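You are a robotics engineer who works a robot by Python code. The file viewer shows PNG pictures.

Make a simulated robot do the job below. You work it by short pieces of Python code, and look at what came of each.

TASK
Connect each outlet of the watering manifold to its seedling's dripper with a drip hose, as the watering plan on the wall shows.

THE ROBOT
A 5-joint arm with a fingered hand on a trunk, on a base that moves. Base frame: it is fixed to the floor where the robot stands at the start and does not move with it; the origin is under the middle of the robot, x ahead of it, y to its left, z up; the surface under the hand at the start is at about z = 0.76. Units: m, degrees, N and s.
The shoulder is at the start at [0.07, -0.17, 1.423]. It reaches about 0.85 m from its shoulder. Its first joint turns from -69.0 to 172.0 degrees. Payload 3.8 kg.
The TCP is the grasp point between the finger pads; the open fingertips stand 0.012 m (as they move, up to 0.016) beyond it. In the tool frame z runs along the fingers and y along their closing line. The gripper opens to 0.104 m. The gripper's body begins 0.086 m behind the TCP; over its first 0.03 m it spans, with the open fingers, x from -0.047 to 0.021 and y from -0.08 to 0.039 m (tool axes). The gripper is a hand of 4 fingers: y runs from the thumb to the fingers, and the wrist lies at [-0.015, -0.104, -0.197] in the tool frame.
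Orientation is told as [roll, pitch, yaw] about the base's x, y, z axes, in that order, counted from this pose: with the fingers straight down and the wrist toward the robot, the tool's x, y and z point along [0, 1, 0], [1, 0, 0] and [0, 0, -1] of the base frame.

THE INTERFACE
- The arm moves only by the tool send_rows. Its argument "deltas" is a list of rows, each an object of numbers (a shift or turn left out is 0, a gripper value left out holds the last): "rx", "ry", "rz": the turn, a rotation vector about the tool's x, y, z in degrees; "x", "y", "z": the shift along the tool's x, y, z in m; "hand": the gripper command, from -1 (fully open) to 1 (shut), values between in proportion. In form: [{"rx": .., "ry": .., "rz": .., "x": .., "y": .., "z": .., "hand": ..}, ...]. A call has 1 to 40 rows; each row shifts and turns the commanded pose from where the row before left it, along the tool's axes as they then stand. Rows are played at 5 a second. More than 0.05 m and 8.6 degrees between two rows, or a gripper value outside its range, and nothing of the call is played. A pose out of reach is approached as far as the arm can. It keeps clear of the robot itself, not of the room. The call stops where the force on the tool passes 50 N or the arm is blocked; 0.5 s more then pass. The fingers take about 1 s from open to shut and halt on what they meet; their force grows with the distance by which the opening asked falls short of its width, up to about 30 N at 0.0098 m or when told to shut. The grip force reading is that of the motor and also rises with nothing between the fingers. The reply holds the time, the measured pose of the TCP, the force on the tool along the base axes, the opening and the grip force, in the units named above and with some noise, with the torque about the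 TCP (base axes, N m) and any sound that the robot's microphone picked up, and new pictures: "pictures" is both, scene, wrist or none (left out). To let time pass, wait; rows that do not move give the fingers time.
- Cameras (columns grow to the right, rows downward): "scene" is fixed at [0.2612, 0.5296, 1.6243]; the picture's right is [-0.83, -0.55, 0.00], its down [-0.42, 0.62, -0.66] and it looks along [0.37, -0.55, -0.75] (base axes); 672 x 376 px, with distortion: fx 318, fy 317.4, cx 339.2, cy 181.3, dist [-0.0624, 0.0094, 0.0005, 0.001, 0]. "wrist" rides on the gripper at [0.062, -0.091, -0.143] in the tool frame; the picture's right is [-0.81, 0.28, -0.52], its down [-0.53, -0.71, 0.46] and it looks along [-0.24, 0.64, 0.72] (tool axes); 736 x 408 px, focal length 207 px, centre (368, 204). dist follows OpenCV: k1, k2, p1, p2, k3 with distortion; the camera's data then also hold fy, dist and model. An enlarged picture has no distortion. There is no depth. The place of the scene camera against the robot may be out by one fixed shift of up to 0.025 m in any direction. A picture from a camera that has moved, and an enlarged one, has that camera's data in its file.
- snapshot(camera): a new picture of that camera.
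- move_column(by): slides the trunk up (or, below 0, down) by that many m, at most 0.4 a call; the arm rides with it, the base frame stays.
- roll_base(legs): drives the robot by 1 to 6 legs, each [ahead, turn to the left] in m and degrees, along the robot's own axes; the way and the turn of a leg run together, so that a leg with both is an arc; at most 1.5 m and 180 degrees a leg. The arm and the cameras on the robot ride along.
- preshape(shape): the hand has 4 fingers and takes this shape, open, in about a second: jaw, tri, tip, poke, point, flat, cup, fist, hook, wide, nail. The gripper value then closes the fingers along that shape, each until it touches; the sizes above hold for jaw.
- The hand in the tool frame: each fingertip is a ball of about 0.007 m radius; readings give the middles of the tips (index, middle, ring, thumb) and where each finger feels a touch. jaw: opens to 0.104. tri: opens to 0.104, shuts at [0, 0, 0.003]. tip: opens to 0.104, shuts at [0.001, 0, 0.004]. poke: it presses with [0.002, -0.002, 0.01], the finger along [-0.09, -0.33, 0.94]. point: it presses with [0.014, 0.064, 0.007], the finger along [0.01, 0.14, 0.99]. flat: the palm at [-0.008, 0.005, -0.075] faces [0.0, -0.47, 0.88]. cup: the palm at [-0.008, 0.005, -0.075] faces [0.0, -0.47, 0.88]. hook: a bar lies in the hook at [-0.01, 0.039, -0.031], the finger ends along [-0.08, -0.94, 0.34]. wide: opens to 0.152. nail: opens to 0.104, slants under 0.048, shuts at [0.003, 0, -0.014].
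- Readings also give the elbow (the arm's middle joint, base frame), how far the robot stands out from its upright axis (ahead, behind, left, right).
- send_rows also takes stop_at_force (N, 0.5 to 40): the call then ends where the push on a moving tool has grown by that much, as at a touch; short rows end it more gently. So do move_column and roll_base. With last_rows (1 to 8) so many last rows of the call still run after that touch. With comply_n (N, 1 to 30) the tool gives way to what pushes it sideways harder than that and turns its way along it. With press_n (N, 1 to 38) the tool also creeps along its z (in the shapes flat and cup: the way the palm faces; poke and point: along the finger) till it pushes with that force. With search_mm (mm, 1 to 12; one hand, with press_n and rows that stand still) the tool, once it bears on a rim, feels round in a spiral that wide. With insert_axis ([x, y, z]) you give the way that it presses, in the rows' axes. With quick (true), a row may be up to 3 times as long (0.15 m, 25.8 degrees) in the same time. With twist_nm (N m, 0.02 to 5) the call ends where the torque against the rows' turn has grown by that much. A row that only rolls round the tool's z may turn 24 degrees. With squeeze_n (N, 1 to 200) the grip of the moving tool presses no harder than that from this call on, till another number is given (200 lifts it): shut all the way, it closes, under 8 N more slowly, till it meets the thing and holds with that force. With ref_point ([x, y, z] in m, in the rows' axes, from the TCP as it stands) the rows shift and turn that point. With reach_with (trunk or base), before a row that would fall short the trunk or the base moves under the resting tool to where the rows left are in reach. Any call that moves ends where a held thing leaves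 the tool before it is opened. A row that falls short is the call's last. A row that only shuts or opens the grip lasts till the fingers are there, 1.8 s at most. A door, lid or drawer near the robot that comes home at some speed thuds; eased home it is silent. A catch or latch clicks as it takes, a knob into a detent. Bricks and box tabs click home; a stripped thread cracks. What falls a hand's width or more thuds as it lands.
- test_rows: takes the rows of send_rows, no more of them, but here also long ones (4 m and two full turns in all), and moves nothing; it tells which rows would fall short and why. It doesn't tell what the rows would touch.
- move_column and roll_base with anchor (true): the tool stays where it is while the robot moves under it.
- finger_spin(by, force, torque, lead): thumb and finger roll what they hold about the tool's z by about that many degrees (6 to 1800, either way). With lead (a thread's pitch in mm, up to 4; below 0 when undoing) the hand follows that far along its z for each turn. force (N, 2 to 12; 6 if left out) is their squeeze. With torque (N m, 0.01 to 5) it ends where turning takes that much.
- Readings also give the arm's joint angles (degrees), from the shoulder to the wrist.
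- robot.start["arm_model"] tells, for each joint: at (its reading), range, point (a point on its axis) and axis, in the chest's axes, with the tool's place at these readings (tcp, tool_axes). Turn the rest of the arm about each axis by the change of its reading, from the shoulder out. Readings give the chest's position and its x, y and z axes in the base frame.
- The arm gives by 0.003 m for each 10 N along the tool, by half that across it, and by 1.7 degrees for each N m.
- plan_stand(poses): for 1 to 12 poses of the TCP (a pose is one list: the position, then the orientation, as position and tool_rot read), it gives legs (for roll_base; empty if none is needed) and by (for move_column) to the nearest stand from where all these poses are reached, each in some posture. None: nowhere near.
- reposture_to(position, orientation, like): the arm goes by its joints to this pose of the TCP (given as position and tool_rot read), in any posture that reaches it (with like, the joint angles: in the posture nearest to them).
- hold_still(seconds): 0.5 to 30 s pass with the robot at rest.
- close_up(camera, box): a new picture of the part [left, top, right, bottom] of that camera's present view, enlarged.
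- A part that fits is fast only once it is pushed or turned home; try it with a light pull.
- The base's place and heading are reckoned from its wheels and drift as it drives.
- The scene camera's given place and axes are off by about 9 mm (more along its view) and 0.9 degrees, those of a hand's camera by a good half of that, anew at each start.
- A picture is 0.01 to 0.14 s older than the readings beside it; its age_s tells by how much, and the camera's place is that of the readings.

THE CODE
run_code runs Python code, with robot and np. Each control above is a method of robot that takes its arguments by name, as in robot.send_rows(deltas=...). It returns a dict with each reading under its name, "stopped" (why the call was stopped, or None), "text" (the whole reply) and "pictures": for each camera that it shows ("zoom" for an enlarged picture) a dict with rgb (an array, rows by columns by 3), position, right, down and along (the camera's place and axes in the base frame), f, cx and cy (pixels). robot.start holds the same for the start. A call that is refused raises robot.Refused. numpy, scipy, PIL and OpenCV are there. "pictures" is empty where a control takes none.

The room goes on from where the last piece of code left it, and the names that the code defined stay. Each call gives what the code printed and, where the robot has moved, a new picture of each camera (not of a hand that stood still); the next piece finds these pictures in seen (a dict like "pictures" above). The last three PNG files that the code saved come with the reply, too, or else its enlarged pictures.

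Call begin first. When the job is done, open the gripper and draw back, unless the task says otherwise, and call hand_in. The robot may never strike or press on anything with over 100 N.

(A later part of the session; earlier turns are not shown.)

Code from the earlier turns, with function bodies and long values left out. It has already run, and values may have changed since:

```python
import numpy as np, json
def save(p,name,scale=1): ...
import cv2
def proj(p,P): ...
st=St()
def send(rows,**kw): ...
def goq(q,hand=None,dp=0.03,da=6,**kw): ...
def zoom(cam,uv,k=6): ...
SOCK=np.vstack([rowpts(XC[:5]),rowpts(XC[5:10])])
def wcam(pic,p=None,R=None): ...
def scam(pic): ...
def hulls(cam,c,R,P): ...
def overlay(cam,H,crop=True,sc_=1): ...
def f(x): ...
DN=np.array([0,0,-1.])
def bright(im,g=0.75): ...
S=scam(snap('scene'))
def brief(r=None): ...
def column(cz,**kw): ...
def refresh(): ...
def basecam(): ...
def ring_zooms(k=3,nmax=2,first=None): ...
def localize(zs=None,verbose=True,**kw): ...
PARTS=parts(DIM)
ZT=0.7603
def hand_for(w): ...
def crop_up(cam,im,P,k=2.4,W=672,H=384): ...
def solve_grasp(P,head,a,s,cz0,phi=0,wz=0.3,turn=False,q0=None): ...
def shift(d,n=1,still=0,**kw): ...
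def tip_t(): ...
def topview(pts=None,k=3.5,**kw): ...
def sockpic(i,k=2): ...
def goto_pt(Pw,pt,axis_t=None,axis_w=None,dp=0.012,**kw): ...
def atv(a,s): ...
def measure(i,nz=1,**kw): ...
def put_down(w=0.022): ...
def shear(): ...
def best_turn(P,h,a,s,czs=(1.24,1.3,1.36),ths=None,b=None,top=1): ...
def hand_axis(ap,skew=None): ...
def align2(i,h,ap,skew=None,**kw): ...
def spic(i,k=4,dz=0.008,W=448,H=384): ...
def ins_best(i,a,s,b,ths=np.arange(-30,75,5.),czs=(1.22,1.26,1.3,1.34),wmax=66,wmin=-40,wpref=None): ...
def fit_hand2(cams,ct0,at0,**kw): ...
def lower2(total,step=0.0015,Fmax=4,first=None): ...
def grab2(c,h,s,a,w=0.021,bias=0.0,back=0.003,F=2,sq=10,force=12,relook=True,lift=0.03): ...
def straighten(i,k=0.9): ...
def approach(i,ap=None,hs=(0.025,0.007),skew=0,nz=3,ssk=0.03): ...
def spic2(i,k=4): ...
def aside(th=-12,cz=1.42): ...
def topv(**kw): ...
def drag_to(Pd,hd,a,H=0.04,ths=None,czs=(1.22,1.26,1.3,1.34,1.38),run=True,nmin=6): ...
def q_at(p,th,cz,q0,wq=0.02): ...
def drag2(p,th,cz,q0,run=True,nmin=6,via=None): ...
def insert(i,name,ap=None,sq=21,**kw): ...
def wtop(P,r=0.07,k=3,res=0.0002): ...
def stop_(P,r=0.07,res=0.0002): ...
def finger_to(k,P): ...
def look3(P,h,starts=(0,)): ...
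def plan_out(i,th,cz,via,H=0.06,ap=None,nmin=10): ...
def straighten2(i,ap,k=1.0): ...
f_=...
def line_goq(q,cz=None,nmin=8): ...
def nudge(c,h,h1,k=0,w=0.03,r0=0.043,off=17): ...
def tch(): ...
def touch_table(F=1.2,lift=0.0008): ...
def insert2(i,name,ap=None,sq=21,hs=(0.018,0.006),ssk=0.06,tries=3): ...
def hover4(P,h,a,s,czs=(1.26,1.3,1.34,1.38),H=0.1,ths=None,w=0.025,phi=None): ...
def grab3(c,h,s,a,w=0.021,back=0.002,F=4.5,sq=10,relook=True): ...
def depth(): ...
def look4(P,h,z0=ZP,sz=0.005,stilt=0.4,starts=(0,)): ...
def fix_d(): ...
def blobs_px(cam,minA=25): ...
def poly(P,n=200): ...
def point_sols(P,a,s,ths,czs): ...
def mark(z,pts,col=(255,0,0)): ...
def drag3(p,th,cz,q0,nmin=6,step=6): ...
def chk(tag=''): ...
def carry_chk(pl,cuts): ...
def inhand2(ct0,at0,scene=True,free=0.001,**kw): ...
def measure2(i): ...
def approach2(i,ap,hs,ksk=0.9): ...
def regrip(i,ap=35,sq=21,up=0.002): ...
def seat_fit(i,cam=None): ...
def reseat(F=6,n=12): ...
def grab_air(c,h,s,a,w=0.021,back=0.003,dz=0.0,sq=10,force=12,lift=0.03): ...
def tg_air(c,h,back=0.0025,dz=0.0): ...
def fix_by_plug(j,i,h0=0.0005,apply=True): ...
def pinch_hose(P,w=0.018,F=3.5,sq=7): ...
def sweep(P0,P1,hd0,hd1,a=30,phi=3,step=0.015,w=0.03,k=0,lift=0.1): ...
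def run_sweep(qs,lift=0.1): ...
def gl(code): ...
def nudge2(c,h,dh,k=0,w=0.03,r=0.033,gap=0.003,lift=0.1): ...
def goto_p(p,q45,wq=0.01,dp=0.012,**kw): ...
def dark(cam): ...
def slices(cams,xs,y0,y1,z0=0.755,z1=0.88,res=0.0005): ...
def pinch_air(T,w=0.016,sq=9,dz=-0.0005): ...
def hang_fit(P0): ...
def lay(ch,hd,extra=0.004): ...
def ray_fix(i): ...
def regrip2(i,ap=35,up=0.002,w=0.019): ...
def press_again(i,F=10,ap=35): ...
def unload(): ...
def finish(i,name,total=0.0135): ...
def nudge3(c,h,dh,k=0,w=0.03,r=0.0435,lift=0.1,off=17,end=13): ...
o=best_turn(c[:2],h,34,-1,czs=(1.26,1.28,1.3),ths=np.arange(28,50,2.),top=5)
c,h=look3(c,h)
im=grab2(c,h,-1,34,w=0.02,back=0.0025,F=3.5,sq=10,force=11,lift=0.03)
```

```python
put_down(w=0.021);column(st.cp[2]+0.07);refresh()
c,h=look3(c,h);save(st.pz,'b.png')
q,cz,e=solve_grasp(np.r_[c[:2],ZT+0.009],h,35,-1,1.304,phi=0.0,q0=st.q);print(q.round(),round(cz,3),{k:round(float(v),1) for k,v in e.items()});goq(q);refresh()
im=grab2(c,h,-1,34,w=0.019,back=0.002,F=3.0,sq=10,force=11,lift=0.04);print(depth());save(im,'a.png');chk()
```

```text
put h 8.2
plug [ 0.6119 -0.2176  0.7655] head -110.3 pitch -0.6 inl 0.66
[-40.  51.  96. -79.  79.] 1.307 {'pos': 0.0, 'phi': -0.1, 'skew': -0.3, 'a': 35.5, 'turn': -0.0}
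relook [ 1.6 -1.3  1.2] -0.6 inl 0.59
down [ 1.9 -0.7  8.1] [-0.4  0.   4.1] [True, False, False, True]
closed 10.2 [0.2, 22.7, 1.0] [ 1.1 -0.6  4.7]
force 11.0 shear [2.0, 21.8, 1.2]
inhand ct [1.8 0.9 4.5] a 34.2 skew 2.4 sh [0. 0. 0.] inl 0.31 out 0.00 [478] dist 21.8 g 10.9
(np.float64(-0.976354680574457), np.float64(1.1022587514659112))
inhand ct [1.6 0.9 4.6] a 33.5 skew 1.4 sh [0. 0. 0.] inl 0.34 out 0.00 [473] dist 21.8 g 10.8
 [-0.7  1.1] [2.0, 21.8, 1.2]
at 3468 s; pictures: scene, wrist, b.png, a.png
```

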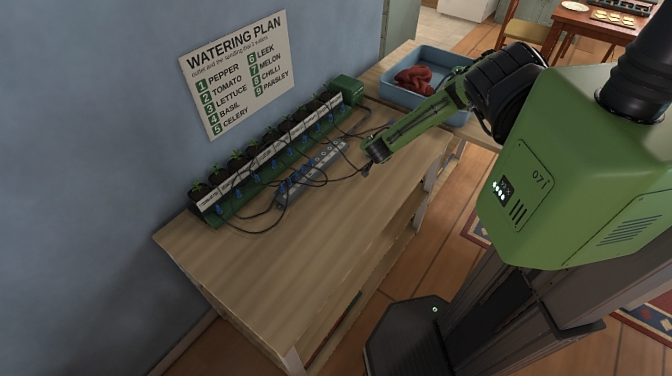

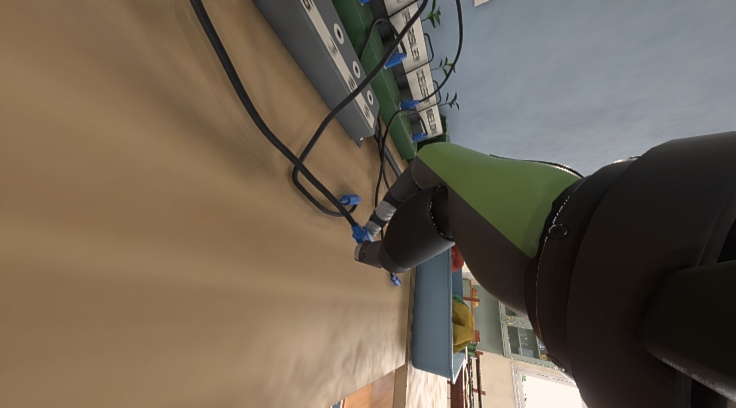

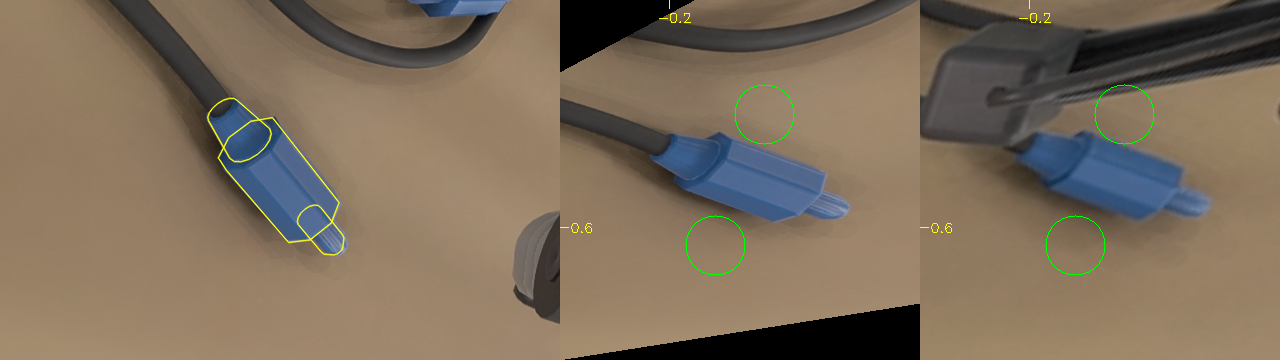

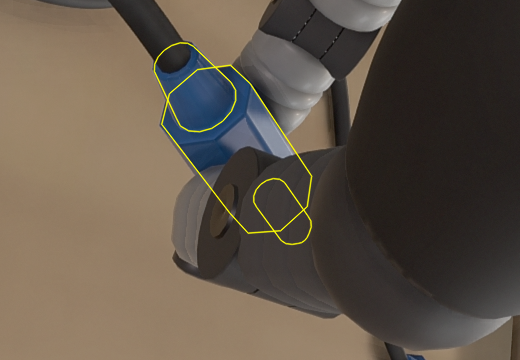

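```python
pl=plan_out(5,10,1.28,[[0.66,-0.18,0.875],[0.74,-0.14,0.895]],ap=35,H=0.07,nmin=12)
ok=carry_chk(pl,[3,6,9])
if ok:
    column(st.cp[2]-0.03,stop_at_force=2.5);im=measure(5,nz=3,ssk=0.06);print(depth())
    corr,im2=ray_fix(5);save(np.hstack([im,cv2.resize(im2,(450,360))]),'a.png')
    save(bright(scam(zoom('scene',proj(S,np.array([0.79,-0.08,0.83])),4))['rgb']),'b.png')
```

```text
[ 10.  20.  75. -25.  89.] 38
path [[0.61, -0.22, 0.82], [0.63, -0.21, 0.84], [0.64, -0.2, 0.85], [0.66, -0.18, 0.88], [0.68, -0.17, 0.88], [0.7, -0.16, 0.88], [0.72, -0.15, 0.89], [0.73, -0.14, 0.89], [0.77, -0.13, 0.89], [0.79, -0.12, 0.89], [0.8, -0.11, 0.89]] low 0.814 maxx 0.812 
[[-40.0, 51.0, 95.0, -78.0, 78.0], [-33.0, 55.0, 104.0, -76.0, 90.0], [-20.0, 49.0, 103.0, -65.0, 94.0], [-4.0, 35.0, 94.0, -50.0, 93.0], [10.0, 20.0, 75.0, -25.0, 89.0]]
inhand ct [3.  0.6 4.8] a 37.5 skew 5.2 sh [0. 0. 0.] inl 0.16 out 0.22 [264] dist 21.8 g 10.5
k3 fit doubtful [2.0, 21.8, 1.2]
inhand ct [1.8 0.9 4.8] a 29.1 skew 2.0 sh [0. 0. 0.] inl 0.50 out 0.00 [403] dist 21.8 g 10.5
k6 [-0.9  1.3] [2.0, 21.8, 1.2]
inhand ct [1.  0.5 4.3] a 25.3 skew 2.5 sh [0. 0. 0.] inl 0.55 out 0.02 [390] dist 22.6 g 10.9
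k9 [-0.1  0.8] [1.6, 22.6, 2.2]
fixpose: few rings 0
inhand ct [1.5 0.7 5.2] a 28.1 skew 1.1 sh [-1.5  2.5 -0. ] inl 0.47 out 0.00 [369, 89] dist 21.9 g 11.5
tip-sock mm [-1.2  1.6 43.1] tilt [-4.6 -5.1] F [-0.  -0.2  0.2] w 38
(np.float64(-0.4195029540168198), np.float64(1.5649059305276662))
hole not seen
at 3505 s; pictures: scene, wrist, a.png, b.png
```

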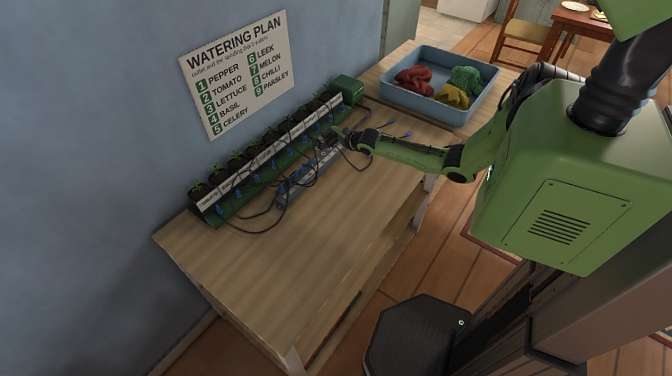

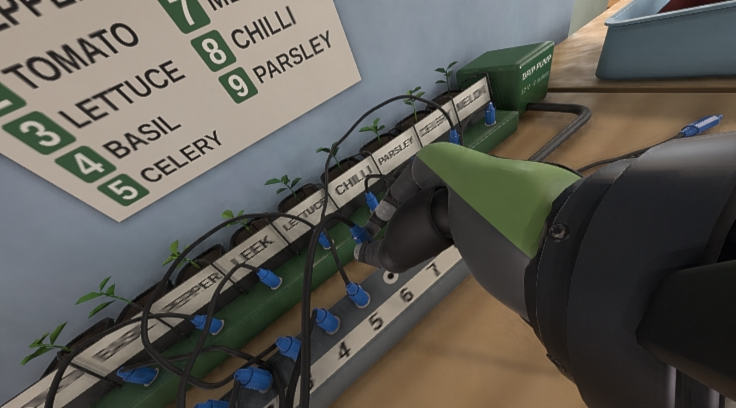

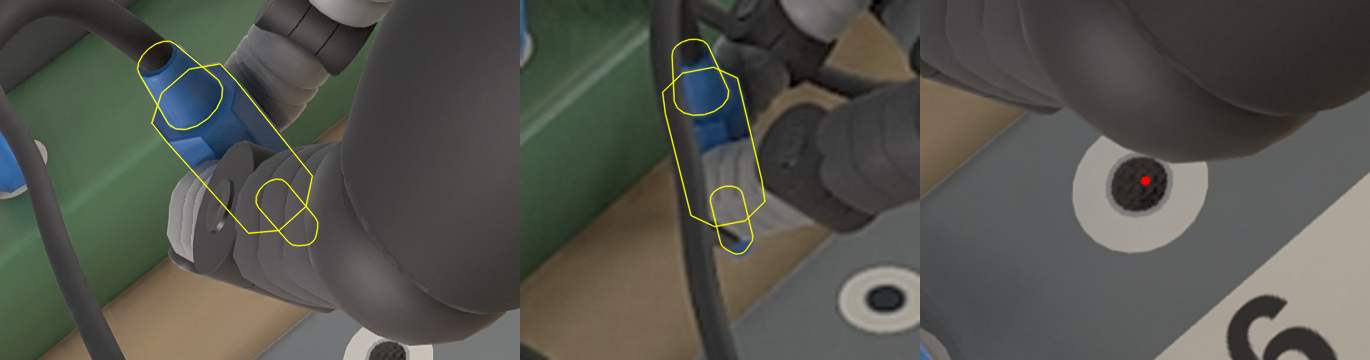

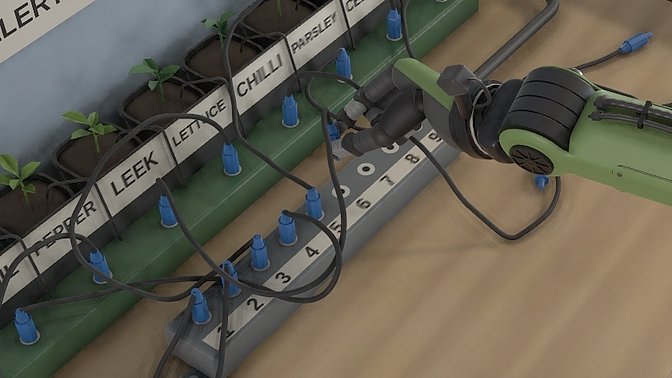

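```python
im=approach(5,ap=31,hs=(0.018,0.006),skew=0.0,ssk=0.06);print(depth());save(im,'a.png');save(np.hstack([spic2(5),sockpic(5,1)]),'b.png')
```

```text
fixpose: few rings 0
inhand ct [1.  0.8 5.7] a 23.8 skew -3.6 sh [-2.8  1.1 -0. ] inl 0.55 out 0.00 [400, 113] dist 21.9 g 11.6
tip-sock mm [-3.1  0.3 16.4] tilt [-8.1 -1.7] F [-0.4  0.1 -0.3] w 38
fixpose: few rings 0
inhand ct [1.1 0.7 5.5] a 25.4 skew -2.1 sh [-2.3  1.4 -0. ] inl 0.58 out 0.00 [393, 101] dist 21.9 g 11.0
tip-sock mm [ 2.6 -0.2  5. ] tilt [-5.6 -1.6] F [ 0.1  0.1 -0.6] w 38
[2.1, 21.9, 1.4]
(np.float64(-0.07727541203424126), np.float64(1.7145649903717466))
at 3509 s; pictures: scene, wrist, a.png, b.png
```

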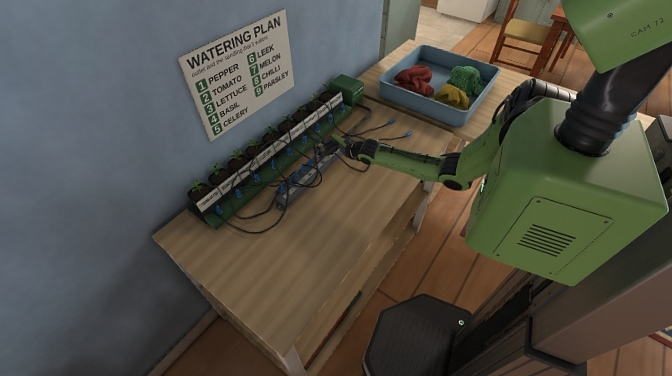

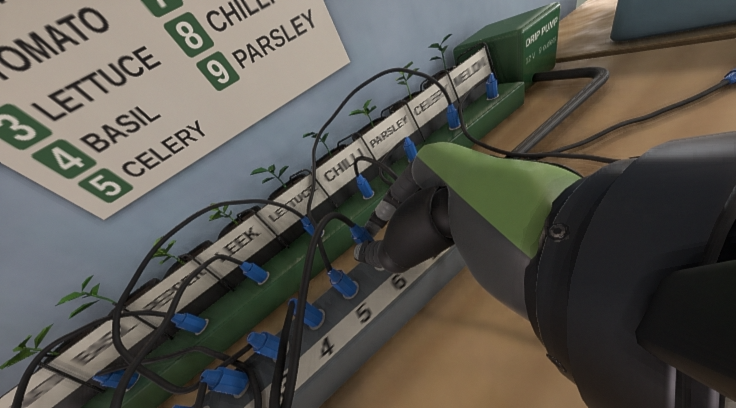

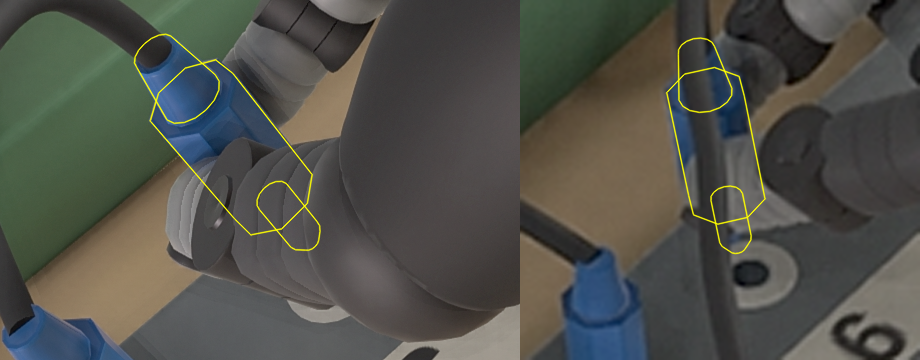

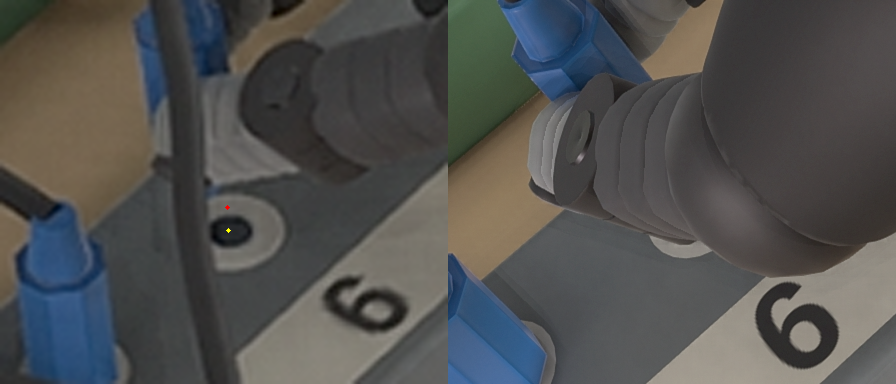

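```python
shift([-0.0029,0.0003,0]);refresh()
im=measure(5,nz=1,ssk=0.06);print(depth());save(im,'a.png');save(np.hstack([spic2(5),sockpic(5,1)]),'b.png')
```

```text
fixpose: few rings 0
inhand ct [1.1 0.7 5.5] a 25.2 skew -2.1 sh [-3.4  1.4 -0. ] inl 0.55 out 0.00 [398, 98] dist 21.9 g 11.2
tip-sock mm [-0.9  0.5  5.4] tilt [-5.8 -1.8] F [-0.   0.1 -0.1] w 38
(np.float64(-0.07359352175191348), np.float64(1.7137829695052986))
at 3512 s; pictures: scene, wrist, a.png, b.png
```

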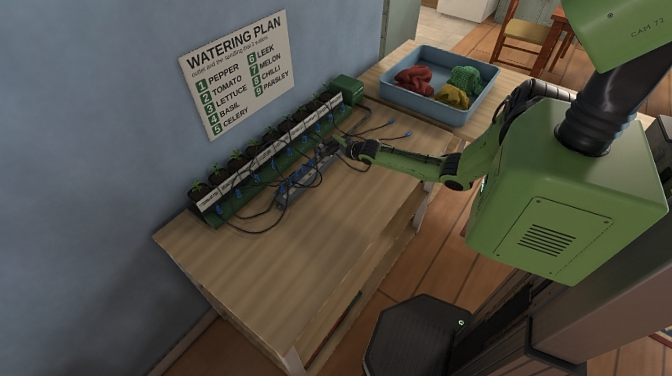

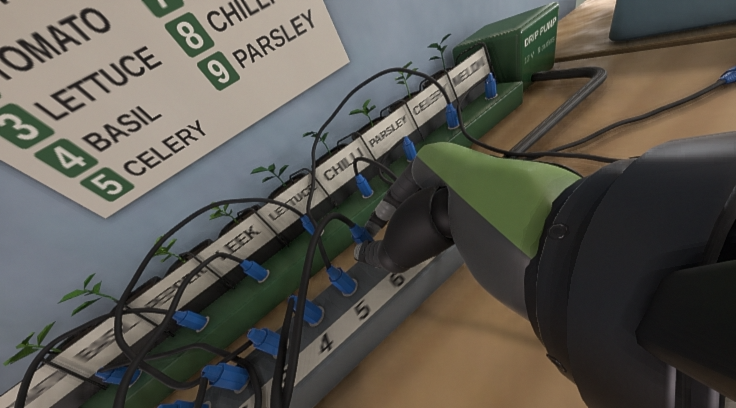

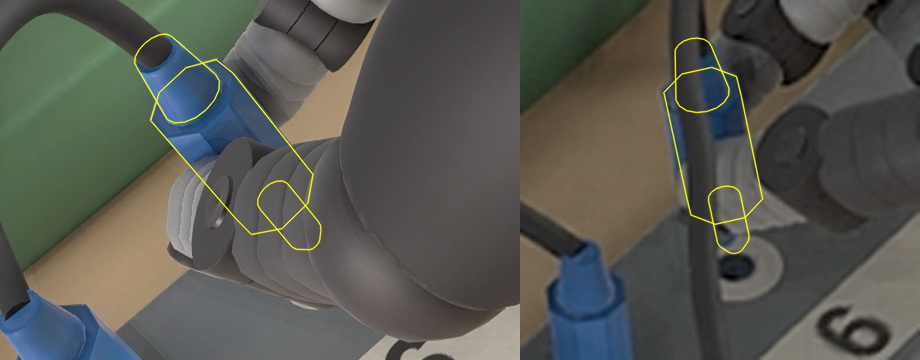

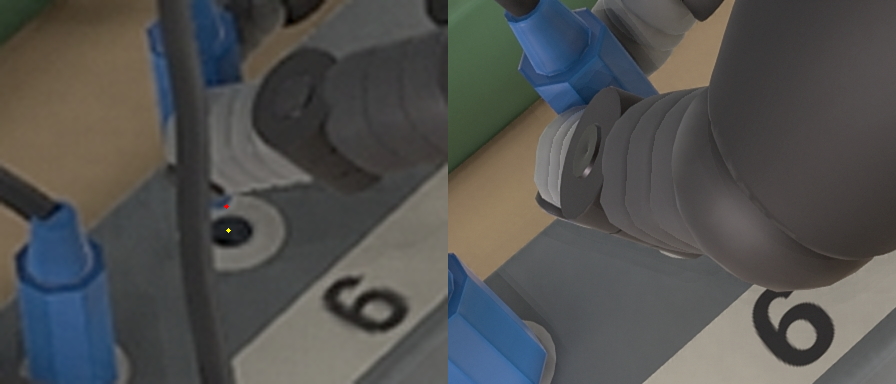

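```python
shift([-0.0005,-0.0005,0]);refresh()
r=send([{'hand':1.0},{}],squeeze_n=17);refresh();print(r['gripper_force'],shear())
lower2(0.009,0.0015,2,first=0.003)
im=measure(5,nz=1,ssk=0.06);save(im,'a.png');save(np.hstack([spic2(5),sockpic(5,1)]),'b.png');print(depth(),tch())
```

```text
8.0 [2.8, 23.0, 1.4]
3.0:[0.2, -0.3, 0.4]/23.0 4.5:[0.1, 0.2, 0.2]/23.0 6.0:[0.5, -0.1, 2.3]/21.8 g 15.9
fixpose: few rings 0
inhand ct [-0.8  1.   6.2] a 7.9 skew 7.2 sh [-1.7  2.2 -0. ] inl 0.30 out 0.00 [466, 69] dist 21.1 g 7.6
tip-sock mm [-4.3 -7.1 -1.3] tilt [-13.2 -19.7] F [ 0.2 -0.3  1.7] w 38
(np.float64(2.7406040672332996), np.float64(1.9068733986016715)) [True, False, False, True]
at 3520 s; pictures: scene, wrist, a.png, b.png
```

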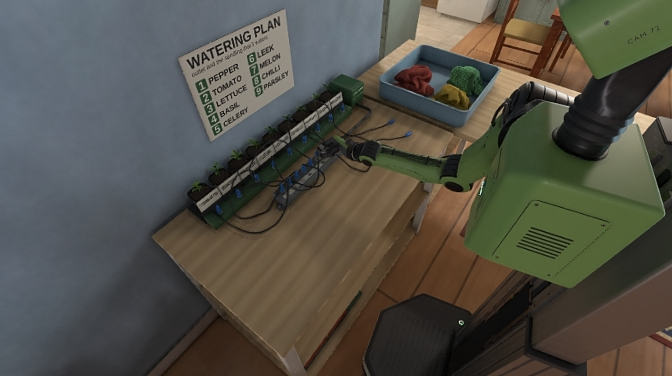

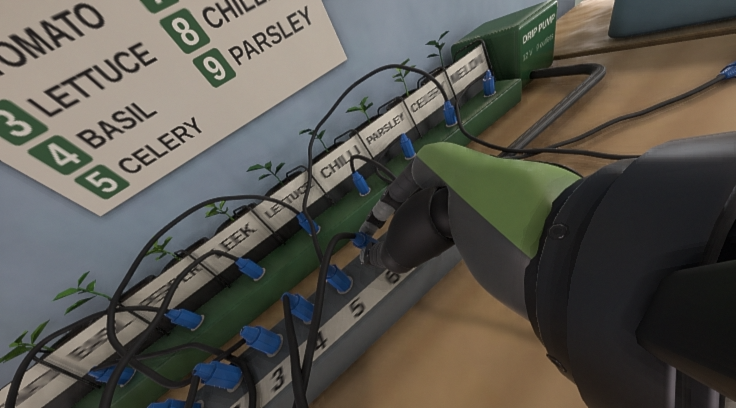

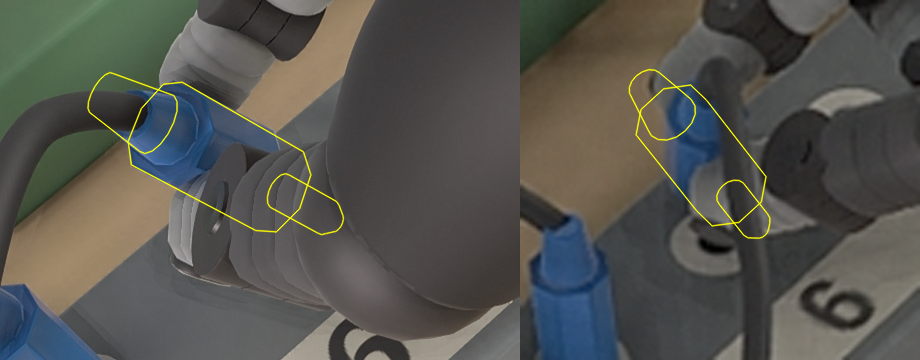

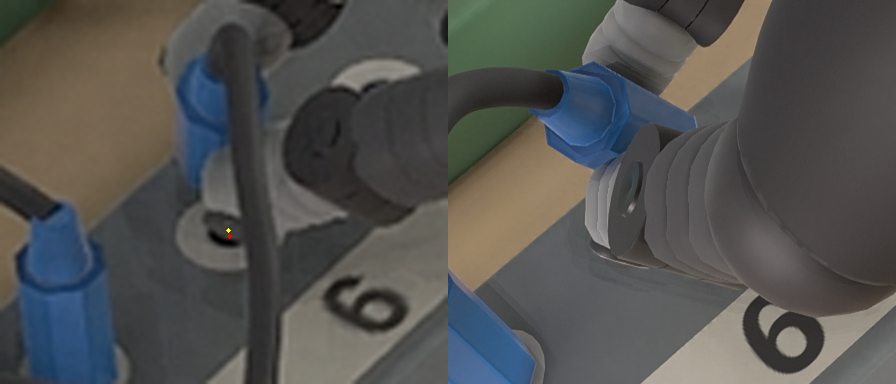

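```python
refresh();print(shear(),st.tips[[0,3]].round(4),st.r['gripper_force'],st.F.round(1))
best=None
Pp=st.p+st.R@np.array([0.001,0,0.005])
cs=[wcam(zoom('wrist',proj(basecam(),Pp),6)),scam(zoom('scene',proj(S,Pp),6))]
for a_ in (15,28):
    for sk in (0.2,0.45):
        at0=atv(a_,-1)*np.sqrt(1-sk*sk)+np.array([0,sk,0])
        o=fit_hand2(cs,np.array([0.001,0,0.005]),at0,free=0.002,ssk=0.3)
        print(a_,sk,(o['ct']*1e3).round(1),o['at'].round(2),(o['sh']*1e3).round(1),round(o['inl'],2))
        if best is None or o['inl']>best['inl']: best=o
o=best;Pp=st.p+st.R@o['ct'];R=st.R@o['Rt'];print('tip-sock',((Pp+o['sh']+0.024*R[:,2]-SOCK[5])*1e3).round(1),'axis',R[:,2].round(2))
save(np.hstack([bright(crop_up(cm,overlay(cm,hulls(cm,Pp+(o['sh'] if k else 0),R,PARTS)),Pp,k=(1,3.5)[k],W=(520,400)[k],H=360)) for k,cm in enumerate(cs)]),'a.png')
```

```text
[8.1, 20.4, 1.7] [[ 0.0033  0.0097  0.0052]
 [-0.0048 -0.0107  0.0035]] 17.0 [-0.3 -0.2  2.4]
15 0.2 [-0.1  0.   5.4] [-0.76  0.39  0.52] [-1.3  1.1 -0.1] 0.4
15 0.45 [-0.1  0.   5.4] [-0.76  0.39  0.52] [-1.3  1.1 -0.1] 0.4
28 0.2 [-0.5 -0.   5.8] [-0.8   0.35  0.49] [-1.7  0.7 -0.1] 0.32
28 0.45 [-0.1  0.   5.4] [-0.76  0.39  0.52] [-1.3  1.1 -0.1] 0.4
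tip-sock [ 7.  -7.   0.1] axis [ 0.28 -0.27 -0.92]
at 3521 s; pictures: scene, wrist, a.png
```

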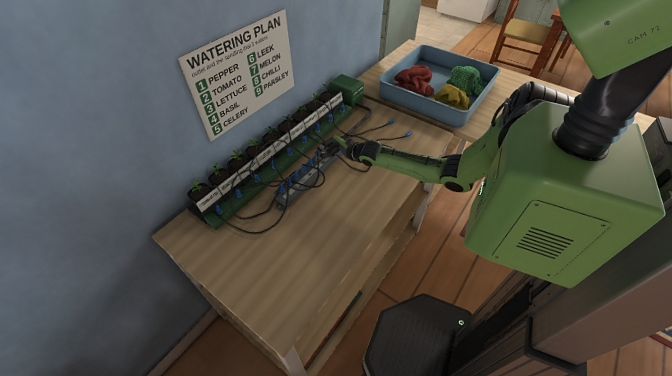

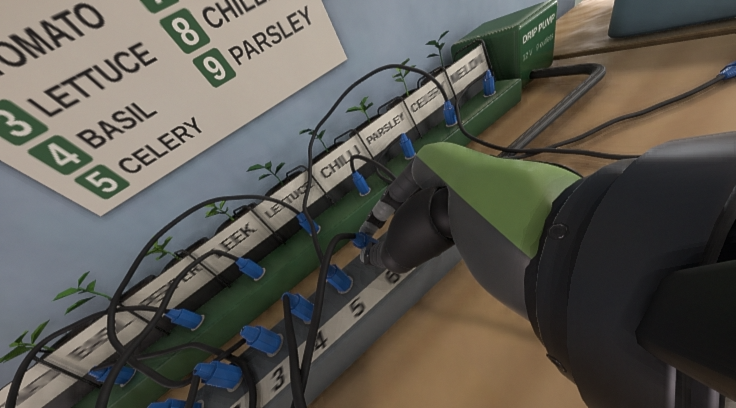

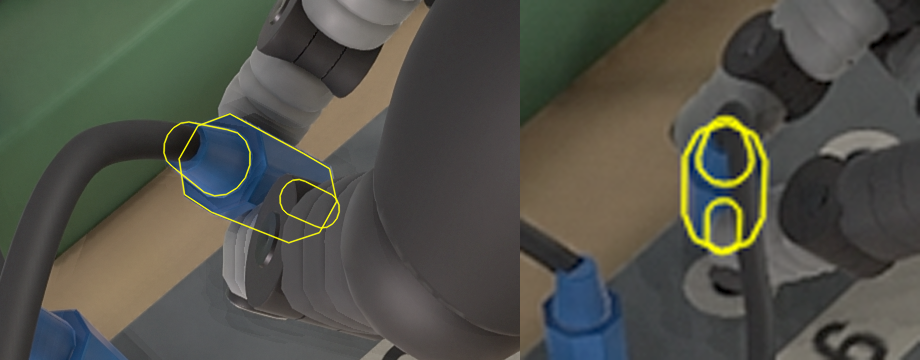

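```python
st.ct,st.at,st.Rt=o['ct'],o['at'],o['Rt']
def measure3(i,ssk=0.3):
    refresh();Pp=st.p+st.R@st.ct
    cs=[wcam(zoom('wrist',proj(basecam(),Pp),6)),scam(zoom('scene',proj(S,Pp),6))]
    ct0=st.ct.copy();ct0[1]=st.tips[[0,3],1].mean()+0.0005
    o=fit_hand2(cs,ct0,st.at,free=0.002,ssk=ssk);st.ct,st.at,st.Rt=o['ct'],o['at'],o['Rt'];st.fit=o
    Pp=st.p+st.R@st.ct;R=st.R@st.Rt
    im=np.hstack([bright(crop_up(cm,overlay(cm,hulls(cm,Pp+(o['sh'] if k else 0),R,PARTS)),Pp,k=(1,3.5)[k],W=(520,400)[k],H=360)) for k,cm in enumerate(cs)])
    st.p=st.p+o['sh'];st.tip=st.p+st.R@tip_t();st.ax=st.R@st.at
    print('ct',(st.ct*1e3).round(1),'at',st.at.round(2),'sh',(o['sh']*1e3).round(1),'inl %.2f'%o['inl'],np.round(depth(),1),shear(),'g',st.r['gripper_force'])
    print('  tip-sock',((st.tip-SOCK[i])*1e3).round(1),'tilt',np.degrees(np.arcsin(st.ax[:2])).round(1),st.F.round(1));return im
column(st.cp[2]+0.008);im=measure3(5);save(im,'a.png')
```

```text
ct [-0.6 -0.6  5. ] at [-0.86  0.22  0.47] sh [-1.5  1.  -0. ] inl 0.46 [-0.1  1.9] [4.7, 21.3, 1.2] g 7.9
  tip-sock [ 2.2 -4.8  5.2] tilt [  6.2 -11. ] [-0.3  0.4 -0.5]
at 3522 s; pictures: scene, wrist, a.png
```

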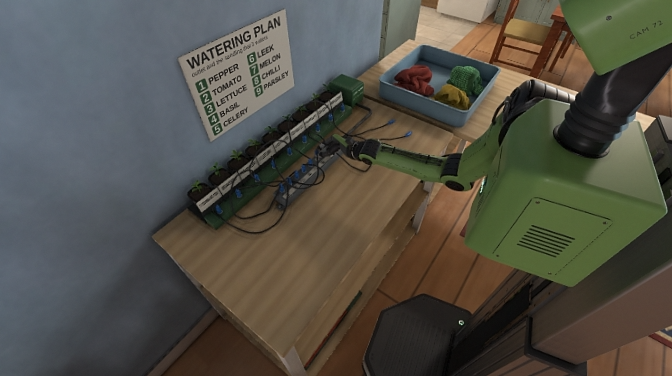

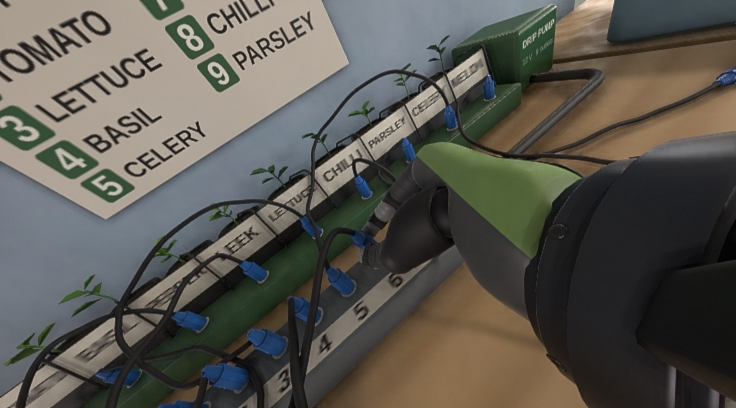

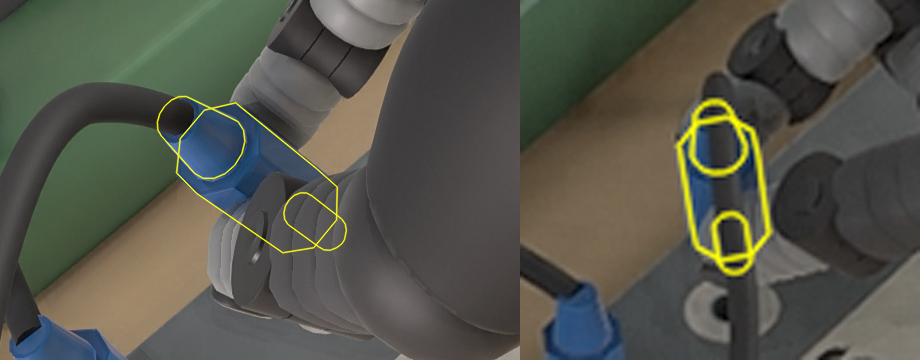

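```python
align2(5,0.0045,31,skew=st.at[1]*0.75);im=measure3(5)
d=st.tip-SOCK[5]
if np.hypot(d[0],d[1])>0.001: shift(np.r_[-d[:2],0]);im=measure3(5)
save(im,'a.png');save(np.hstack([spic2(5),sockpic(5,1)]),'b.png')
```

```text
ct [-0.7 -0.6  4.9] at [-0.86  0.21  0.47] sh [-1.7  2.1 -0.1] inl 0.43 [-0.1  1.8] [4.7, 21.3, 1.2] g 7.4
  tip-sock [-1.7  0.   5.5] tilt [-0.2 -3.9] [ 0.3 -0.  -0.2]
ct [-1.   0.   5.9] at [-0.86  0.21  0.46] sh [-1.9  1.5 -0.1] inl 0.42 [0.6 1.8] [5.3, 22.6, 2.5] g 7.5
  tip-sock [ 0.  -0.9  3. ] tilt [-0.5 -3.9] [0.1 0.1 0.1]
at 3525 s; pictures: scene, wrist, a.png, b.png
```

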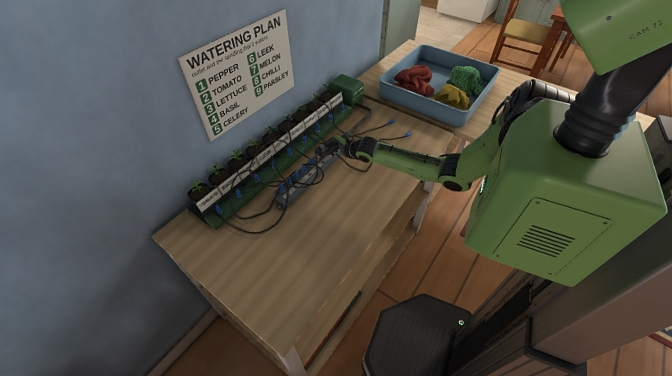

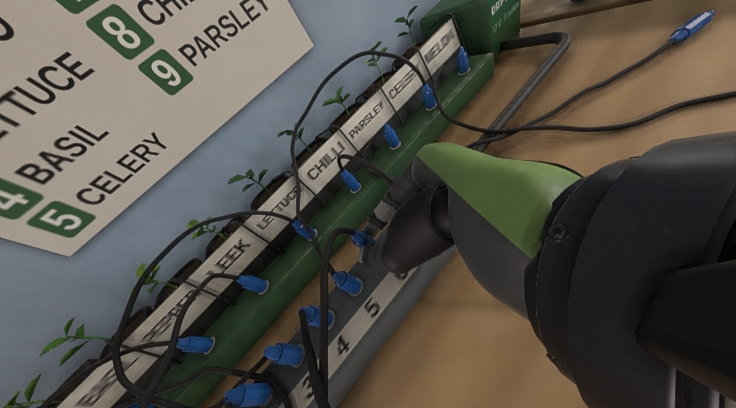

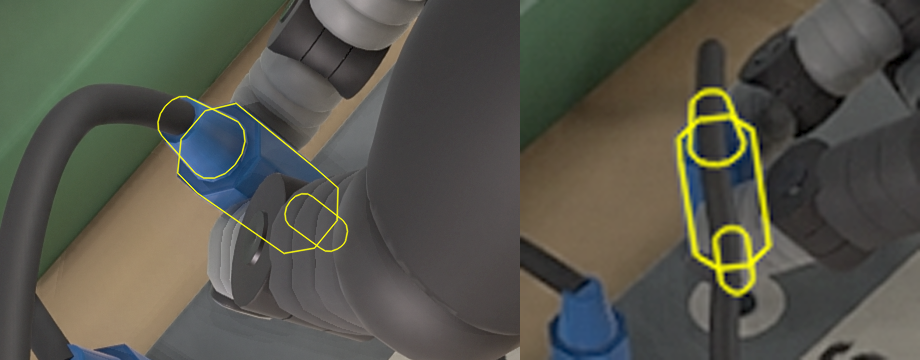

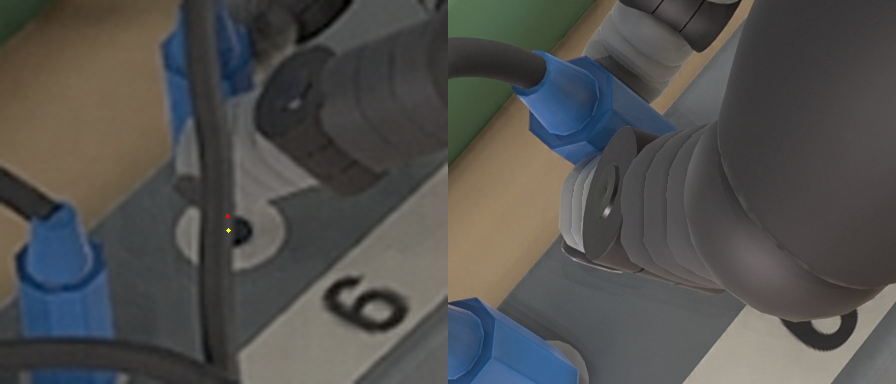

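```python
shift([-0.0006,0.0002,0]);im=measure3(5)
lower2(0.007,0.001,1.0)
im=measure3(5);print(tch())
save(im,'a.png');save(np.hstack([spic2(5),sockpic(5,1)]),'b.png')
```

```text
ct [-1.   0.1  5.9] at [-0.86  0.21  0.46] sh [-1.8  1.4 -0.1] inl 0.45 [0.6 1.8] [5.3, 22.6, 2.5] g 7.7
  tip-sock [ 0.3 -0.9  3.1] tilt [-0.3 -3.9] [-0.4 -0.3 -0.2]
1.0:[-0.2, -0.2, 0.1]/22.6 2.0:[0.1, 0.0, -0.3]/22.8 3.0:[0.2, -0.1, -0.1]/22.8 4.0:[-0.2, -0.4, -0.2]/22.8 5.0:[0.1, 0.3, 0.1]/22.8 6.0:[-0.3, -0.1, 0.9]/21.7 7.0:[-0.3, -0.4, 1.0]/21.7 g 8.0
ct [-0.2 -0.6  4.5] at [-0.88  0.17  0.44] sh [-0.7  1.1 -0. ] inl 0.58 [-0.7  1.1] [3.7, 21.7, 1.9] g 8.0
  tip-sock [-1.  -0.3 -3.3] tilt [-3.2 -2.5] [-0.6 -0.2  1.4]
[True, False, False, True]
at 3534 s; pictures: scene, wrist, a.png, b.png
```

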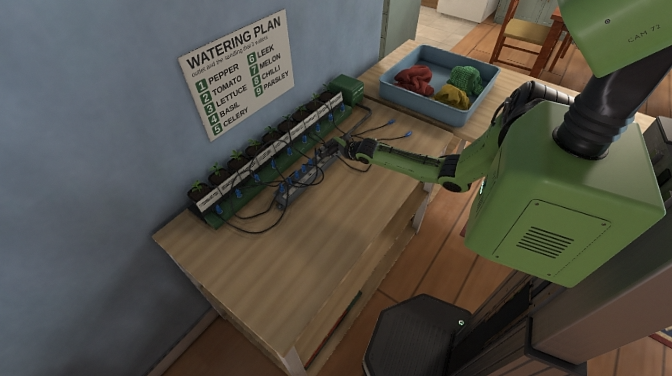

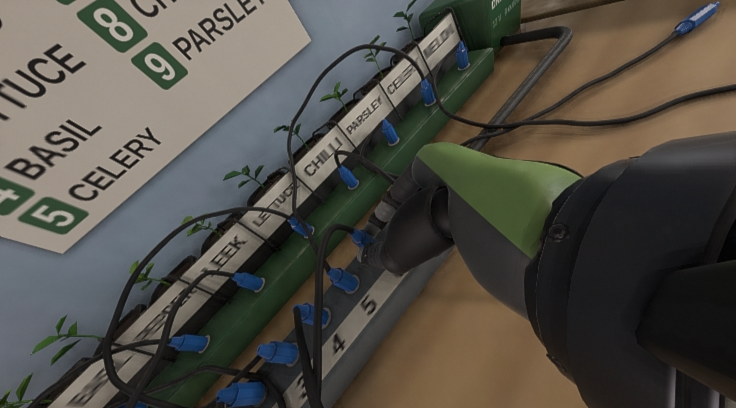

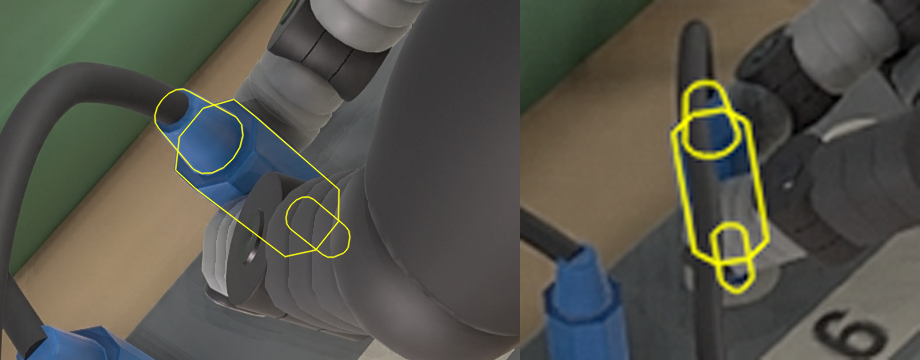

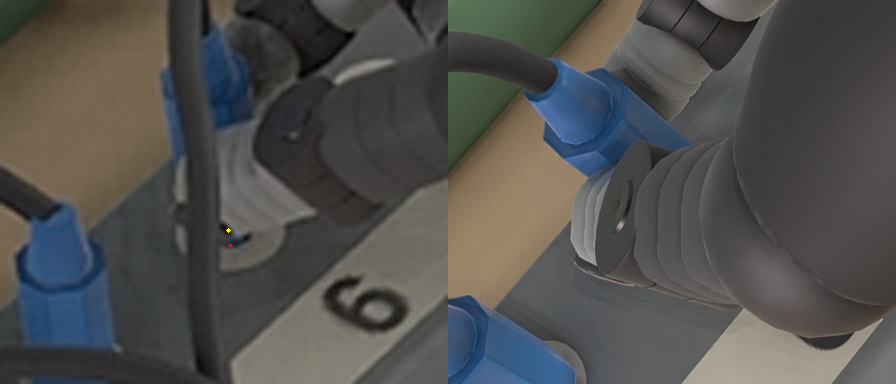

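```python
lower2(0.002,0.001,2.5);im=measure3(5)
cw=st.p+st.R@st.ct
goto_pt(np.r_[SOCK[5][:2]+(cw[:2]-SOCK[5][:2])*0.2,cw[2]],st.ct,hand_axis(33,0.03),DN,dp=0.004);im=measure3(5);print(tch())
save(im,'a.png');save(np.hstack([spic2(5),sockpic(5,1)]),'b.png')
```

```text
1.0:[-0.8, -0.6, 1.5]/21.7 2.0:[-0.6, -0.5, 2.1]/19.7 g 16.9
ct [ 0.2 -1.1  3.7] at [-0.87  0.18  0.47] sh [-1.9  0.5 -0.1] inl 0.58 [-1.   1.3] [4.8, 19.7, 1.5] g 7.7
  tip-sock [-1.4  0.8 -3.4] tilt [-1.2 -2.6] [-0.4 -0.3  1.9]
ct [ 1.1 -0.4  4.8] at [-0.88  0.01  0.47] sh [-0.4  0.9 -0. ] inl 0.60 [-1.3  1.3] [3.0, 22.1, 0.6] g 7.6
  tip-sock [-1.1  0.5 -3.1] tilt [-5.2 -1.9] [-1.   0.8  0.2]
[True, False, False, True]
at 3539 s; pictures: scene, wrist, a.png, b.png
```

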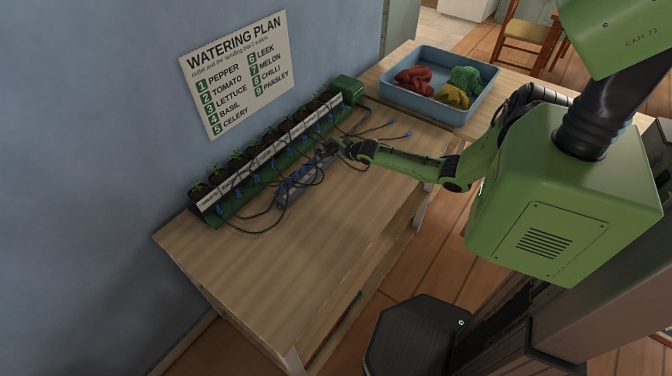

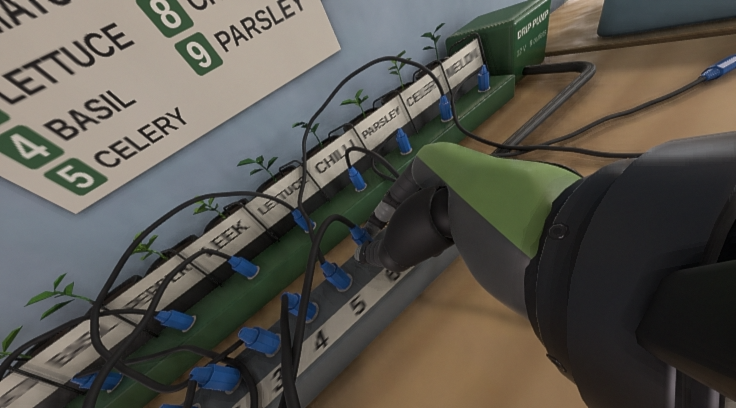

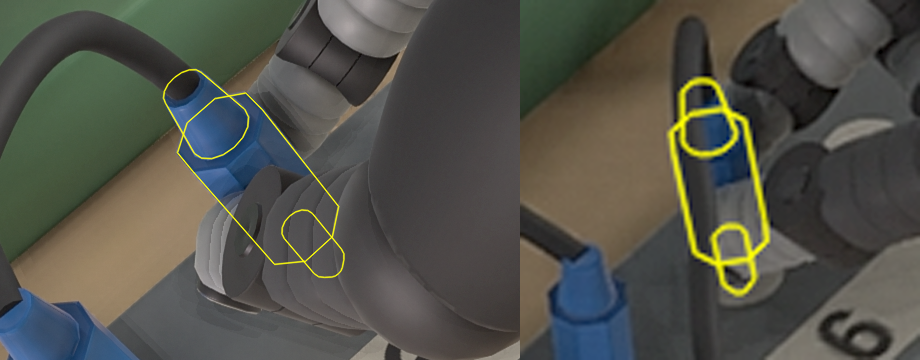

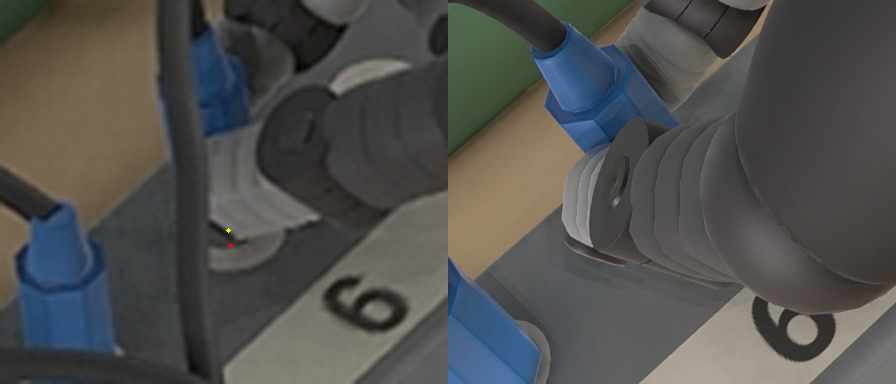

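```python
lower2(0.0015,0.0015,2.5)
shift([-0.0012,-0.0004,0]);refresh();print(st.F.round(1),shear())
lower2(0.0015,0.0015,2.5)
r=send([{'hand':1.0},{}],squeeze_n=20);refresh();print(r['gripper_force'],shear(),st.F.round(1))
res=finish(5,'E',0.021);print(res)
hh,im=seat_fit(5);print(hh)
save(np.hstack([spic(5,3),sockpic(5,1)]),'b.png')
```

```text
1.5:[-2.1, 1.7, 2.6]/19.9 g 17.2
[0.4 1.6 2.5] [4.4, 19.1, 0.8]
1.5:[-0.2, 2.0, 3.4]/18.9 g 16.8
19.7 [3.5, 17.9, 1.6] [-0.8  1.2  4. ]
   3550.2 heard: snap
1.5:[-0.4, 1.0, 5.6]/17.9 3.0:[0.3, 0.8, 6.6]/17.9 4.5:[-0.3, 0.7, 7.7]/17.9 6.0:[-1.2, 0.9, 9.4]/17.9 7.5:[-1.3, 1.2, 8.5]/17.9 9.0:[-1.4, 1.0, 8.0]/17.9 [3.5, 17.9, 1.6] [True, False, False, True]
tug [4.2, 2.6, 1.7, -0.6, -2.4] 
reseat [0.6, 3.5, 4.8, 5.8, 7.7, 9.0, 7.6, 6.5, 4.0, 2.5]
F [ 0.8 -0.5  0. ]
True
0.212594504906417
at 3570 s; pictures: scene, wrist, b.png
```

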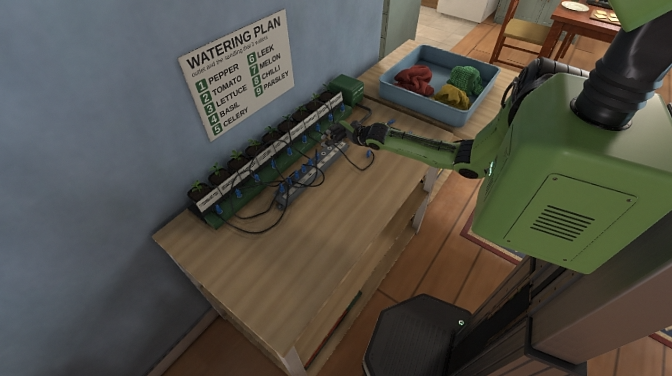

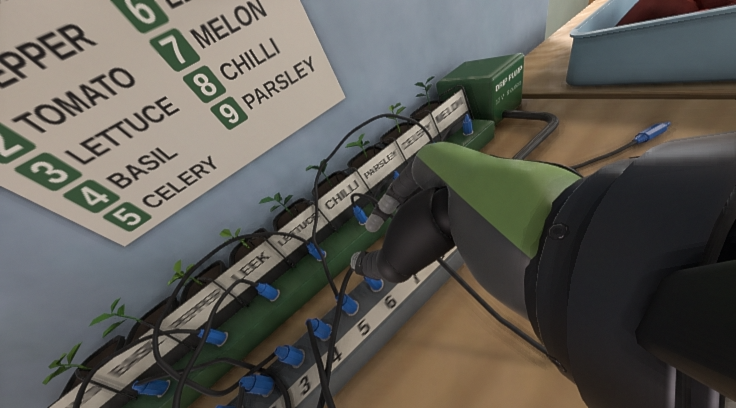

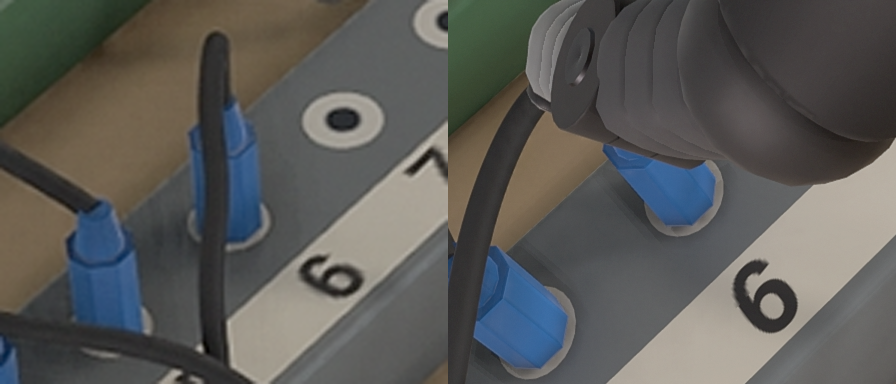

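```python
column(1.44);shift([-0.07,-0.06,0]);refresh();brief()
save(topview(y0=-0.62,y1=0.2,x0=0.45,x1=1.02),'b.png')
save(bright(scam(zoom('scene',proj(S,np.array([0.8,-0.17,0.81])),4.5))['rgb']),'a.png')
print(ins_best(6,35,-1,st.base))
for hd in (-100,):
    for a_ in (32,36):
        o=best_turn(np.array([0.60,-0.462]),hd,a_,-1,czs=(1.26,1.3,1.34,1.38),ths=np.arange(-45,45,3.));print(hd,f_(o) if o else None,o[0][3] if o else '')
```

```text
t 3574.0 p [ 0.7157 -0.1856  0.9953] q [ -9.2  35.2  91.1 -23.6 109.9] F [ 0.  -0.3 -0.3] w 0.024 g 0.0 base [0.123 0.108 9.923] cz 1.438 stop None
(0.0, np.float64(-5.0), 1.26, 33, array([ 21.,   6.,  68., -27.,  73.]))
-100 0.5 th-6 cz1.30 [14, 30, 62, -39, -5] -100
-100 0.8 th0 cz1.26 [4, 39, 75, -47, 6] -99
at 3574 s; pictures: scene, wrist, b.png, a.png
```

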